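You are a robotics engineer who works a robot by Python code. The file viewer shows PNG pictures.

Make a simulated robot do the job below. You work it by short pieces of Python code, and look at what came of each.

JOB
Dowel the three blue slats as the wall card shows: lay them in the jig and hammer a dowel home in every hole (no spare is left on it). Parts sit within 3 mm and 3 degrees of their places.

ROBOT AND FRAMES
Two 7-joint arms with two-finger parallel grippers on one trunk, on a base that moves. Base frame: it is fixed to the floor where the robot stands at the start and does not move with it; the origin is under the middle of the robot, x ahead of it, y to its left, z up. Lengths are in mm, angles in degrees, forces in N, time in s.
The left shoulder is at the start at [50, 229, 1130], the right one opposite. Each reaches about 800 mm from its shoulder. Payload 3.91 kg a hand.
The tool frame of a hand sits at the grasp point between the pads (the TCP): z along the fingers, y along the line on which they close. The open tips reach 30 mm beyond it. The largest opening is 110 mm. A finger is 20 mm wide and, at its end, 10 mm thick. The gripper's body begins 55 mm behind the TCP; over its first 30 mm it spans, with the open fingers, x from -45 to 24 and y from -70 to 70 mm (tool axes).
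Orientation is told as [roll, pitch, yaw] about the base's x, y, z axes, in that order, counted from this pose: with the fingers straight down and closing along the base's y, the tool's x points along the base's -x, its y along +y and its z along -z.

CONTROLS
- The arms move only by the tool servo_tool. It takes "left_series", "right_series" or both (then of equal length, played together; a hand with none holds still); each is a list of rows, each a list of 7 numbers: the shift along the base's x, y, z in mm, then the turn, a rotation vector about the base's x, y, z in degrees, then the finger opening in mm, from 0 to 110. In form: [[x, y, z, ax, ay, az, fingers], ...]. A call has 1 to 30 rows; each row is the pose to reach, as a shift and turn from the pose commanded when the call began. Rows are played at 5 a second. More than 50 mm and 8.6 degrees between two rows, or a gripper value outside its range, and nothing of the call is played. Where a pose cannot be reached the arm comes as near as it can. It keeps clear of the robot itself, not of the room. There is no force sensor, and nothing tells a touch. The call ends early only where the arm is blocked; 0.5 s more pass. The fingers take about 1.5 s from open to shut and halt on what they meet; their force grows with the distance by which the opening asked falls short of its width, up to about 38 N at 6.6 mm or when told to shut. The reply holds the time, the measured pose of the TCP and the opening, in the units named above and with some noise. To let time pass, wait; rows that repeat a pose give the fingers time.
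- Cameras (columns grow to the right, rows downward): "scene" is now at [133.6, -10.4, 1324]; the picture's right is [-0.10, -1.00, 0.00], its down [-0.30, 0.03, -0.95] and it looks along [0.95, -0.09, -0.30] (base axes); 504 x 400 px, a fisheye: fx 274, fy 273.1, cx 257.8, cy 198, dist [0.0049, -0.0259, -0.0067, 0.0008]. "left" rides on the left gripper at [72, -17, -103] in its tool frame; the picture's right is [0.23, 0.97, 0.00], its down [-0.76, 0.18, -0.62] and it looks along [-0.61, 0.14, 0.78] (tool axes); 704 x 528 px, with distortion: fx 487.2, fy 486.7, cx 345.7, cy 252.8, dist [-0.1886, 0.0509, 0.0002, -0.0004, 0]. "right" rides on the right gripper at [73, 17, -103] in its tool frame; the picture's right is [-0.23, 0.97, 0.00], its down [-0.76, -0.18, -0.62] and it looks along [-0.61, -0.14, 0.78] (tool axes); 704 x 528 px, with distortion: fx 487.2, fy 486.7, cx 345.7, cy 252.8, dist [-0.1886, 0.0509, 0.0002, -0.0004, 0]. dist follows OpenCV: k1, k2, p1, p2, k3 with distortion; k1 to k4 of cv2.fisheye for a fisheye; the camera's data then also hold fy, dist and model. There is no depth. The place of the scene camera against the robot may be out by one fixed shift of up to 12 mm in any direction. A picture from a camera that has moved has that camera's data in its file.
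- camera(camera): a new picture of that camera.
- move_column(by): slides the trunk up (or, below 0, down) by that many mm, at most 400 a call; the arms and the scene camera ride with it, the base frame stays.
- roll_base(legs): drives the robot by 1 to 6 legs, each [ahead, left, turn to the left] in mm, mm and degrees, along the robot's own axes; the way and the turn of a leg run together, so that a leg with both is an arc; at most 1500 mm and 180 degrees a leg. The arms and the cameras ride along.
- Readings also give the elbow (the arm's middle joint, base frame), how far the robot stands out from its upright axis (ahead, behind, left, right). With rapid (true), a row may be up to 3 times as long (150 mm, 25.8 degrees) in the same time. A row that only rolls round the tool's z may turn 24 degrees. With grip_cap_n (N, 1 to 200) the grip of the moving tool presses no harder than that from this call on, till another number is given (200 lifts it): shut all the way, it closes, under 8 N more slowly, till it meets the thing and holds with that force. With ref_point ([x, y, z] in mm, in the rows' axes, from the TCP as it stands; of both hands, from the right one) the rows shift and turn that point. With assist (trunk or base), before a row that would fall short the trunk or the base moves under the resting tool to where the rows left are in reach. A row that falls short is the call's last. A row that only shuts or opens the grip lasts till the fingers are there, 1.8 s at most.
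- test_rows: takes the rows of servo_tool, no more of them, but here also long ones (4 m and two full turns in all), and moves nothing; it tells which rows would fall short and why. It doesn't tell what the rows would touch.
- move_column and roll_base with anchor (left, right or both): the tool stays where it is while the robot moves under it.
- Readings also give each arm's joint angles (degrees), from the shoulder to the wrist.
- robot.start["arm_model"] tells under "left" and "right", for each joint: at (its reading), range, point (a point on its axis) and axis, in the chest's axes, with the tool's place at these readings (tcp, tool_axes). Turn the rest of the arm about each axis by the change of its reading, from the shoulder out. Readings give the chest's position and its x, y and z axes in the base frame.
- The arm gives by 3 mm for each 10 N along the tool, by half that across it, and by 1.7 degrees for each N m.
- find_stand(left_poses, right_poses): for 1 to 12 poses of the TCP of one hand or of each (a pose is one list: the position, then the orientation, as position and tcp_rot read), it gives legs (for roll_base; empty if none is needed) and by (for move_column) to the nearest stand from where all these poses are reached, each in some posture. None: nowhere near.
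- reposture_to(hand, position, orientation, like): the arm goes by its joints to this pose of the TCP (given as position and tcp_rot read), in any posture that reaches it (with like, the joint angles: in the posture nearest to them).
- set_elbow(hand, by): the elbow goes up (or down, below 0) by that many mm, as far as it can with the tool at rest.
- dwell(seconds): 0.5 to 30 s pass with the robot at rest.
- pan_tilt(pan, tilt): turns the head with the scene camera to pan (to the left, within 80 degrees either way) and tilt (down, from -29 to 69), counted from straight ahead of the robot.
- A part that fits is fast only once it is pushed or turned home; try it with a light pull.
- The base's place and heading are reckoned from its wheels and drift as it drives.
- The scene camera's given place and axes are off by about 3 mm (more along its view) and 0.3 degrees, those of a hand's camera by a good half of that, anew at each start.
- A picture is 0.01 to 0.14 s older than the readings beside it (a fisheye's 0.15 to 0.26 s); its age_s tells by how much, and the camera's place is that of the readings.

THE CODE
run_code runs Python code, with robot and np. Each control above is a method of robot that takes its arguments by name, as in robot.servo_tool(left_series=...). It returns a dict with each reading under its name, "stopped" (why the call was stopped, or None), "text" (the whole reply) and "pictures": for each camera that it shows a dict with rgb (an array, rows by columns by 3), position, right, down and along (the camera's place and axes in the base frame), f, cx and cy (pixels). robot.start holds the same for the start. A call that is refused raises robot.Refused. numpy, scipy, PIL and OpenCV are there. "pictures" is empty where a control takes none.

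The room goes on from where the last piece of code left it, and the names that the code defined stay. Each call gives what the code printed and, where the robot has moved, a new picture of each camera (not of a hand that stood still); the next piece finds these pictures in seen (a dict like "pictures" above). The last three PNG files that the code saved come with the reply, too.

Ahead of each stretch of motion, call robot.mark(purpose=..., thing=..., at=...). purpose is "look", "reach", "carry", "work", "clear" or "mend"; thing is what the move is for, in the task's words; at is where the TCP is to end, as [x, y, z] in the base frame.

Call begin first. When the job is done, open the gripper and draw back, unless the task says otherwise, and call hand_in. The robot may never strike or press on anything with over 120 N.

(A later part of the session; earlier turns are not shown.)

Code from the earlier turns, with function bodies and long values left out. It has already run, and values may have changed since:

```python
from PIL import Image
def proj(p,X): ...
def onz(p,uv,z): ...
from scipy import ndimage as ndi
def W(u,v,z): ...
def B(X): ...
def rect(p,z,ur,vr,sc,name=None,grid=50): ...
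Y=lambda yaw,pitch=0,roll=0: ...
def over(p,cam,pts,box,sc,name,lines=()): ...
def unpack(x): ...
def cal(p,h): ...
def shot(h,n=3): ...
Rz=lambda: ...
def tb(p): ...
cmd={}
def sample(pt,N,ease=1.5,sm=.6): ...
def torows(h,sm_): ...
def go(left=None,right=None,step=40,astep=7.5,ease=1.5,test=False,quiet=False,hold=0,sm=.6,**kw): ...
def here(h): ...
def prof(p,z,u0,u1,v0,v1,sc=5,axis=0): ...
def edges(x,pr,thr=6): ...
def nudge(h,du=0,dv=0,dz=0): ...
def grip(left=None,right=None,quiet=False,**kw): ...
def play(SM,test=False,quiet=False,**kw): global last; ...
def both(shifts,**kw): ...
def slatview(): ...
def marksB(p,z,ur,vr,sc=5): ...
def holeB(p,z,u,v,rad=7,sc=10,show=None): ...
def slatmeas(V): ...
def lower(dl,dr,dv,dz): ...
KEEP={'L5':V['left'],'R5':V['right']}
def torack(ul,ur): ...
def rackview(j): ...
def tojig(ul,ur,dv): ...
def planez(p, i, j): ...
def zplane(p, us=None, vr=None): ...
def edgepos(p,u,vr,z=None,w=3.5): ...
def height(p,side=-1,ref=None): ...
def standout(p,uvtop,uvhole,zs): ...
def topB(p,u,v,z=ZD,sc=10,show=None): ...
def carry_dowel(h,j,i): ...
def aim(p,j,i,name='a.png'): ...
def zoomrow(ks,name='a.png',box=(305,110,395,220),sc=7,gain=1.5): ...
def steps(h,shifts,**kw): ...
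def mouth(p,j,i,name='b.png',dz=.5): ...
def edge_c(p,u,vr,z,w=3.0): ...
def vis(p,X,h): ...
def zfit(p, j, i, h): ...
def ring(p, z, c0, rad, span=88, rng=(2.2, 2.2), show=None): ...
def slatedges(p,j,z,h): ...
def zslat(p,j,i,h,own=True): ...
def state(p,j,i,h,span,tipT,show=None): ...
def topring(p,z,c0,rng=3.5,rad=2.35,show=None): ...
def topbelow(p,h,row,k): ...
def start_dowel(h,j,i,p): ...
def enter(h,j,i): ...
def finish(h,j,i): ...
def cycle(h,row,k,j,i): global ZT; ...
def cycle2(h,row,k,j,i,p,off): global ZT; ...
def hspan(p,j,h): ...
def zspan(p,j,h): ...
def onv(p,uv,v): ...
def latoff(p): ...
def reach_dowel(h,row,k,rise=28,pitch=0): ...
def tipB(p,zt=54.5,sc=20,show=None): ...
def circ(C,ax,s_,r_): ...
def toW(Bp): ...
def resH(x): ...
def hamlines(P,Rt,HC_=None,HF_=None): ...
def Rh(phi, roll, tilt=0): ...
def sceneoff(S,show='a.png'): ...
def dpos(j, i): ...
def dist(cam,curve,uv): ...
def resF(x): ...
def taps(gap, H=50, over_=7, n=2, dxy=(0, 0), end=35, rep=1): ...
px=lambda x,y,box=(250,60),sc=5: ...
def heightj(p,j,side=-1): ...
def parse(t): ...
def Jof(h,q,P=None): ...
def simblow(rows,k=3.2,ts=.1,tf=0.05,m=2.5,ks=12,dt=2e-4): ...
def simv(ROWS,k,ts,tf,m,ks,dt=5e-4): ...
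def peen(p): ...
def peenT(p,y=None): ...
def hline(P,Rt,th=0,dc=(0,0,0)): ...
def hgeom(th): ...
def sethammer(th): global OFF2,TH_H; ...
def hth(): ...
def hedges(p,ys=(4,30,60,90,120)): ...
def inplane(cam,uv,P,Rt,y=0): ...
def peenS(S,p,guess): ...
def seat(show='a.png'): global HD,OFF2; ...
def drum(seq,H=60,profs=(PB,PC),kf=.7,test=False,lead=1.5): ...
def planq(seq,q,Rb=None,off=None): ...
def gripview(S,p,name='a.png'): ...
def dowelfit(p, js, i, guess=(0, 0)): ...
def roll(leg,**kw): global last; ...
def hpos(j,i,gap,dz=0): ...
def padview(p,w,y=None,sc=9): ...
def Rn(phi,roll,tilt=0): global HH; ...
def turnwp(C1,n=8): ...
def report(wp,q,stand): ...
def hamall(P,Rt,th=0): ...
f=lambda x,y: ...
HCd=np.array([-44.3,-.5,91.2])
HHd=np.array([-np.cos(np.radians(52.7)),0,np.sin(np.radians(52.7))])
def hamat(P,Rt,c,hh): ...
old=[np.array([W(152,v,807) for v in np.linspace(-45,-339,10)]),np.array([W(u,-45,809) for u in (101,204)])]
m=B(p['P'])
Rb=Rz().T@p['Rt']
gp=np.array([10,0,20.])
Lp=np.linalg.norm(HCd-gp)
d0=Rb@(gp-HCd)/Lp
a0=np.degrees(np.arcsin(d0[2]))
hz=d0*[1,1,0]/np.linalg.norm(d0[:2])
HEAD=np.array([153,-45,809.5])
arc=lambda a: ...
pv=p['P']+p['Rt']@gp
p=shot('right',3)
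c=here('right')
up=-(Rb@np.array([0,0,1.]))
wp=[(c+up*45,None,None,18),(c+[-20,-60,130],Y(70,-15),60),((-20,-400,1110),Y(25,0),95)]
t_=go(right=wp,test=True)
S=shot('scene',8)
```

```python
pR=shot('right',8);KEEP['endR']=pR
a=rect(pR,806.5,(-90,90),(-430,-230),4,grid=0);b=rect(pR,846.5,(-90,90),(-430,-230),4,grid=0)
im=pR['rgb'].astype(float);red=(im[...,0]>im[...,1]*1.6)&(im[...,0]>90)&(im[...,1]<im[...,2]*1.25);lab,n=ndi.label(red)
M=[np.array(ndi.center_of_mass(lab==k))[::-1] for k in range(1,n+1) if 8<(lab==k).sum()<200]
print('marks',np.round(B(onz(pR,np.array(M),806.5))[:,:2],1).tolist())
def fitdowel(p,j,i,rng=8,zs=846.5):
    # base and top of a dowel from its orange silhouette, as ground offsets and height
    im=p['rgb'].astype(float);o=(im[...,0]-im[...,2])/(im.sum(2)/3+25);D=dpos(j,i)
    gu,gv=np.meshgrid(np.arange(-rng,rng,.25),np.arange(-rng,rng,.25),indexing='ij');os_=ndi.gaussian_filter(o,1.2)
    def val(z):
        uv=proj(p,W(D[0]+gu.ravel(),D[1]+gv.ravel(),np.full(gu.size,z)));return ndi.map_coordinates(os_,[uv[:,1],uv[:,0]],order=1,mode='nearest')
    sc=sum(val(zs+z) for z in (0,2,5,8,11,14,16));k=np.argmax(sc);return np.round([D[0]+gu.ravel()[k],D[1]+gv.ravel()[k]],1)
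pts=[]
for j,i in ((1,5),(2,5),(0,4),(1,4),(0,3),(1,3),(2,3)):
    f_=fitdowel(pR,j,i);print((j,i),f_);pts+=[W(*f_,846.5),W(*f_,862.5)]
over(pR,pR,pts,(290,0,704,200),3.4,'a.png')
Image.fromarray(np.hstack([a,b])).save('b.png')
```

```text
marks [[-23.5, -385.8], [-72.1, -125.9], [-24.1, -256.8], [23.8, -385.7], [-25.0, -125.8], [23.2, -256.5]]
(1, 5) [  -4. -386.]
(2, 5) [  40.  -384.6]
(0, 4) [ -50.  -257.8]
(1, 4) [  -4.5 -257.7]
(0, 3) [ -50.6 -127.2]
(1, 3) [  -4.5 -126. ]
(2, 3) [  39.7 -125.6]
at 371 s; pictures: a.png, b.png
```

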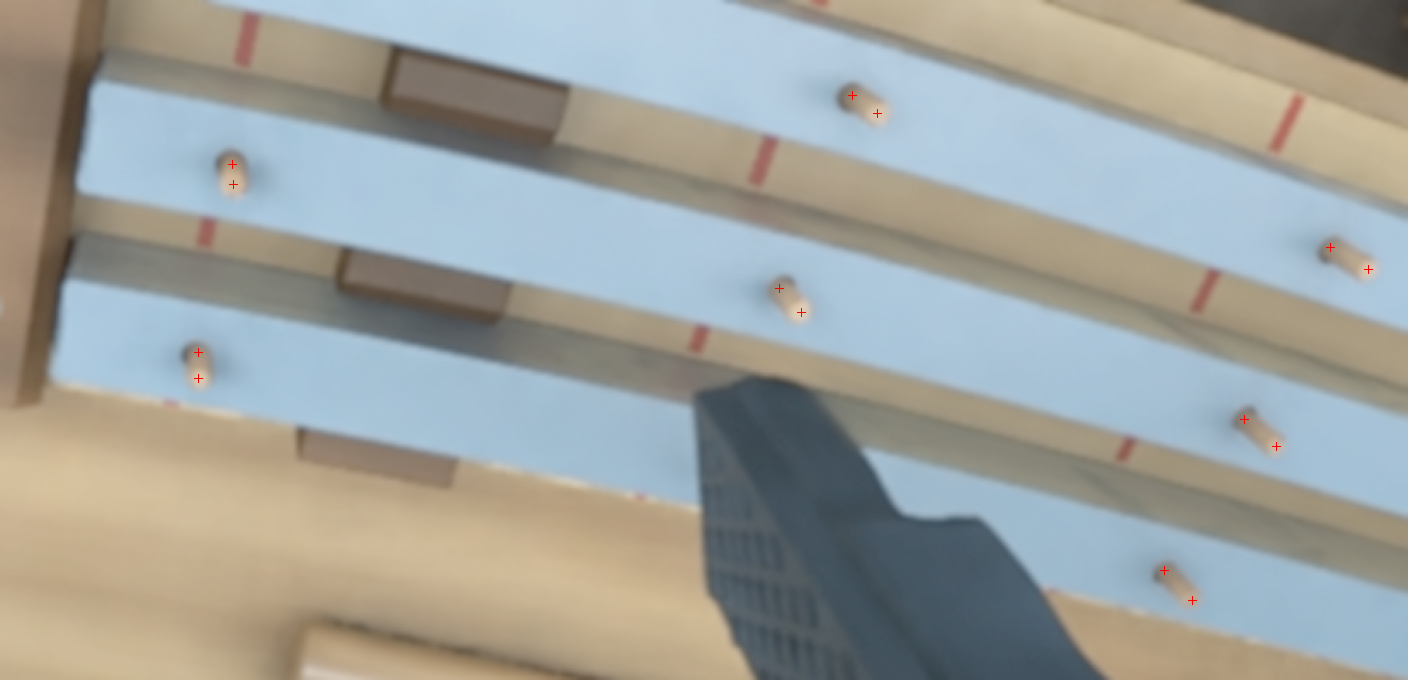

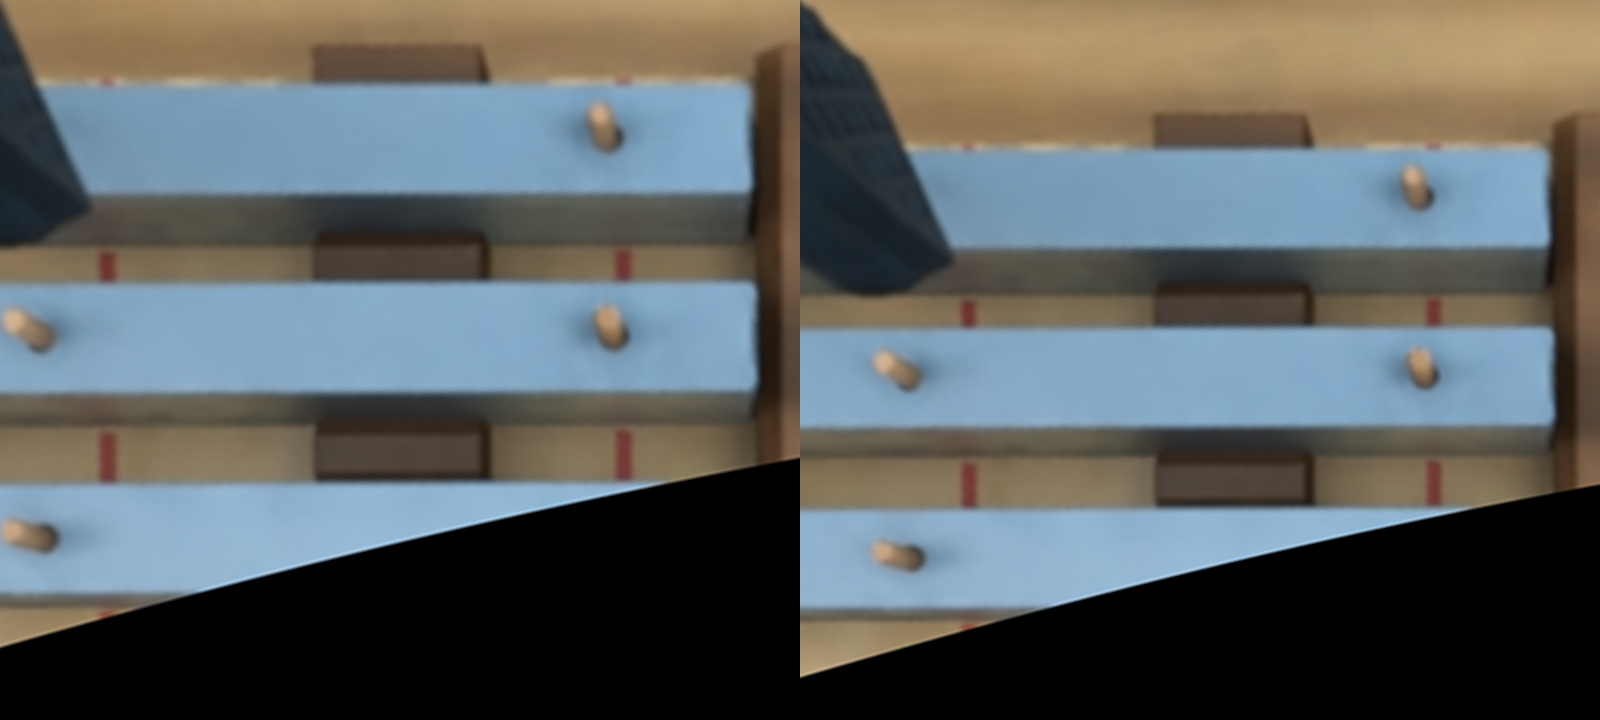

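Request:
hand_in()

```text
Handed in.
```

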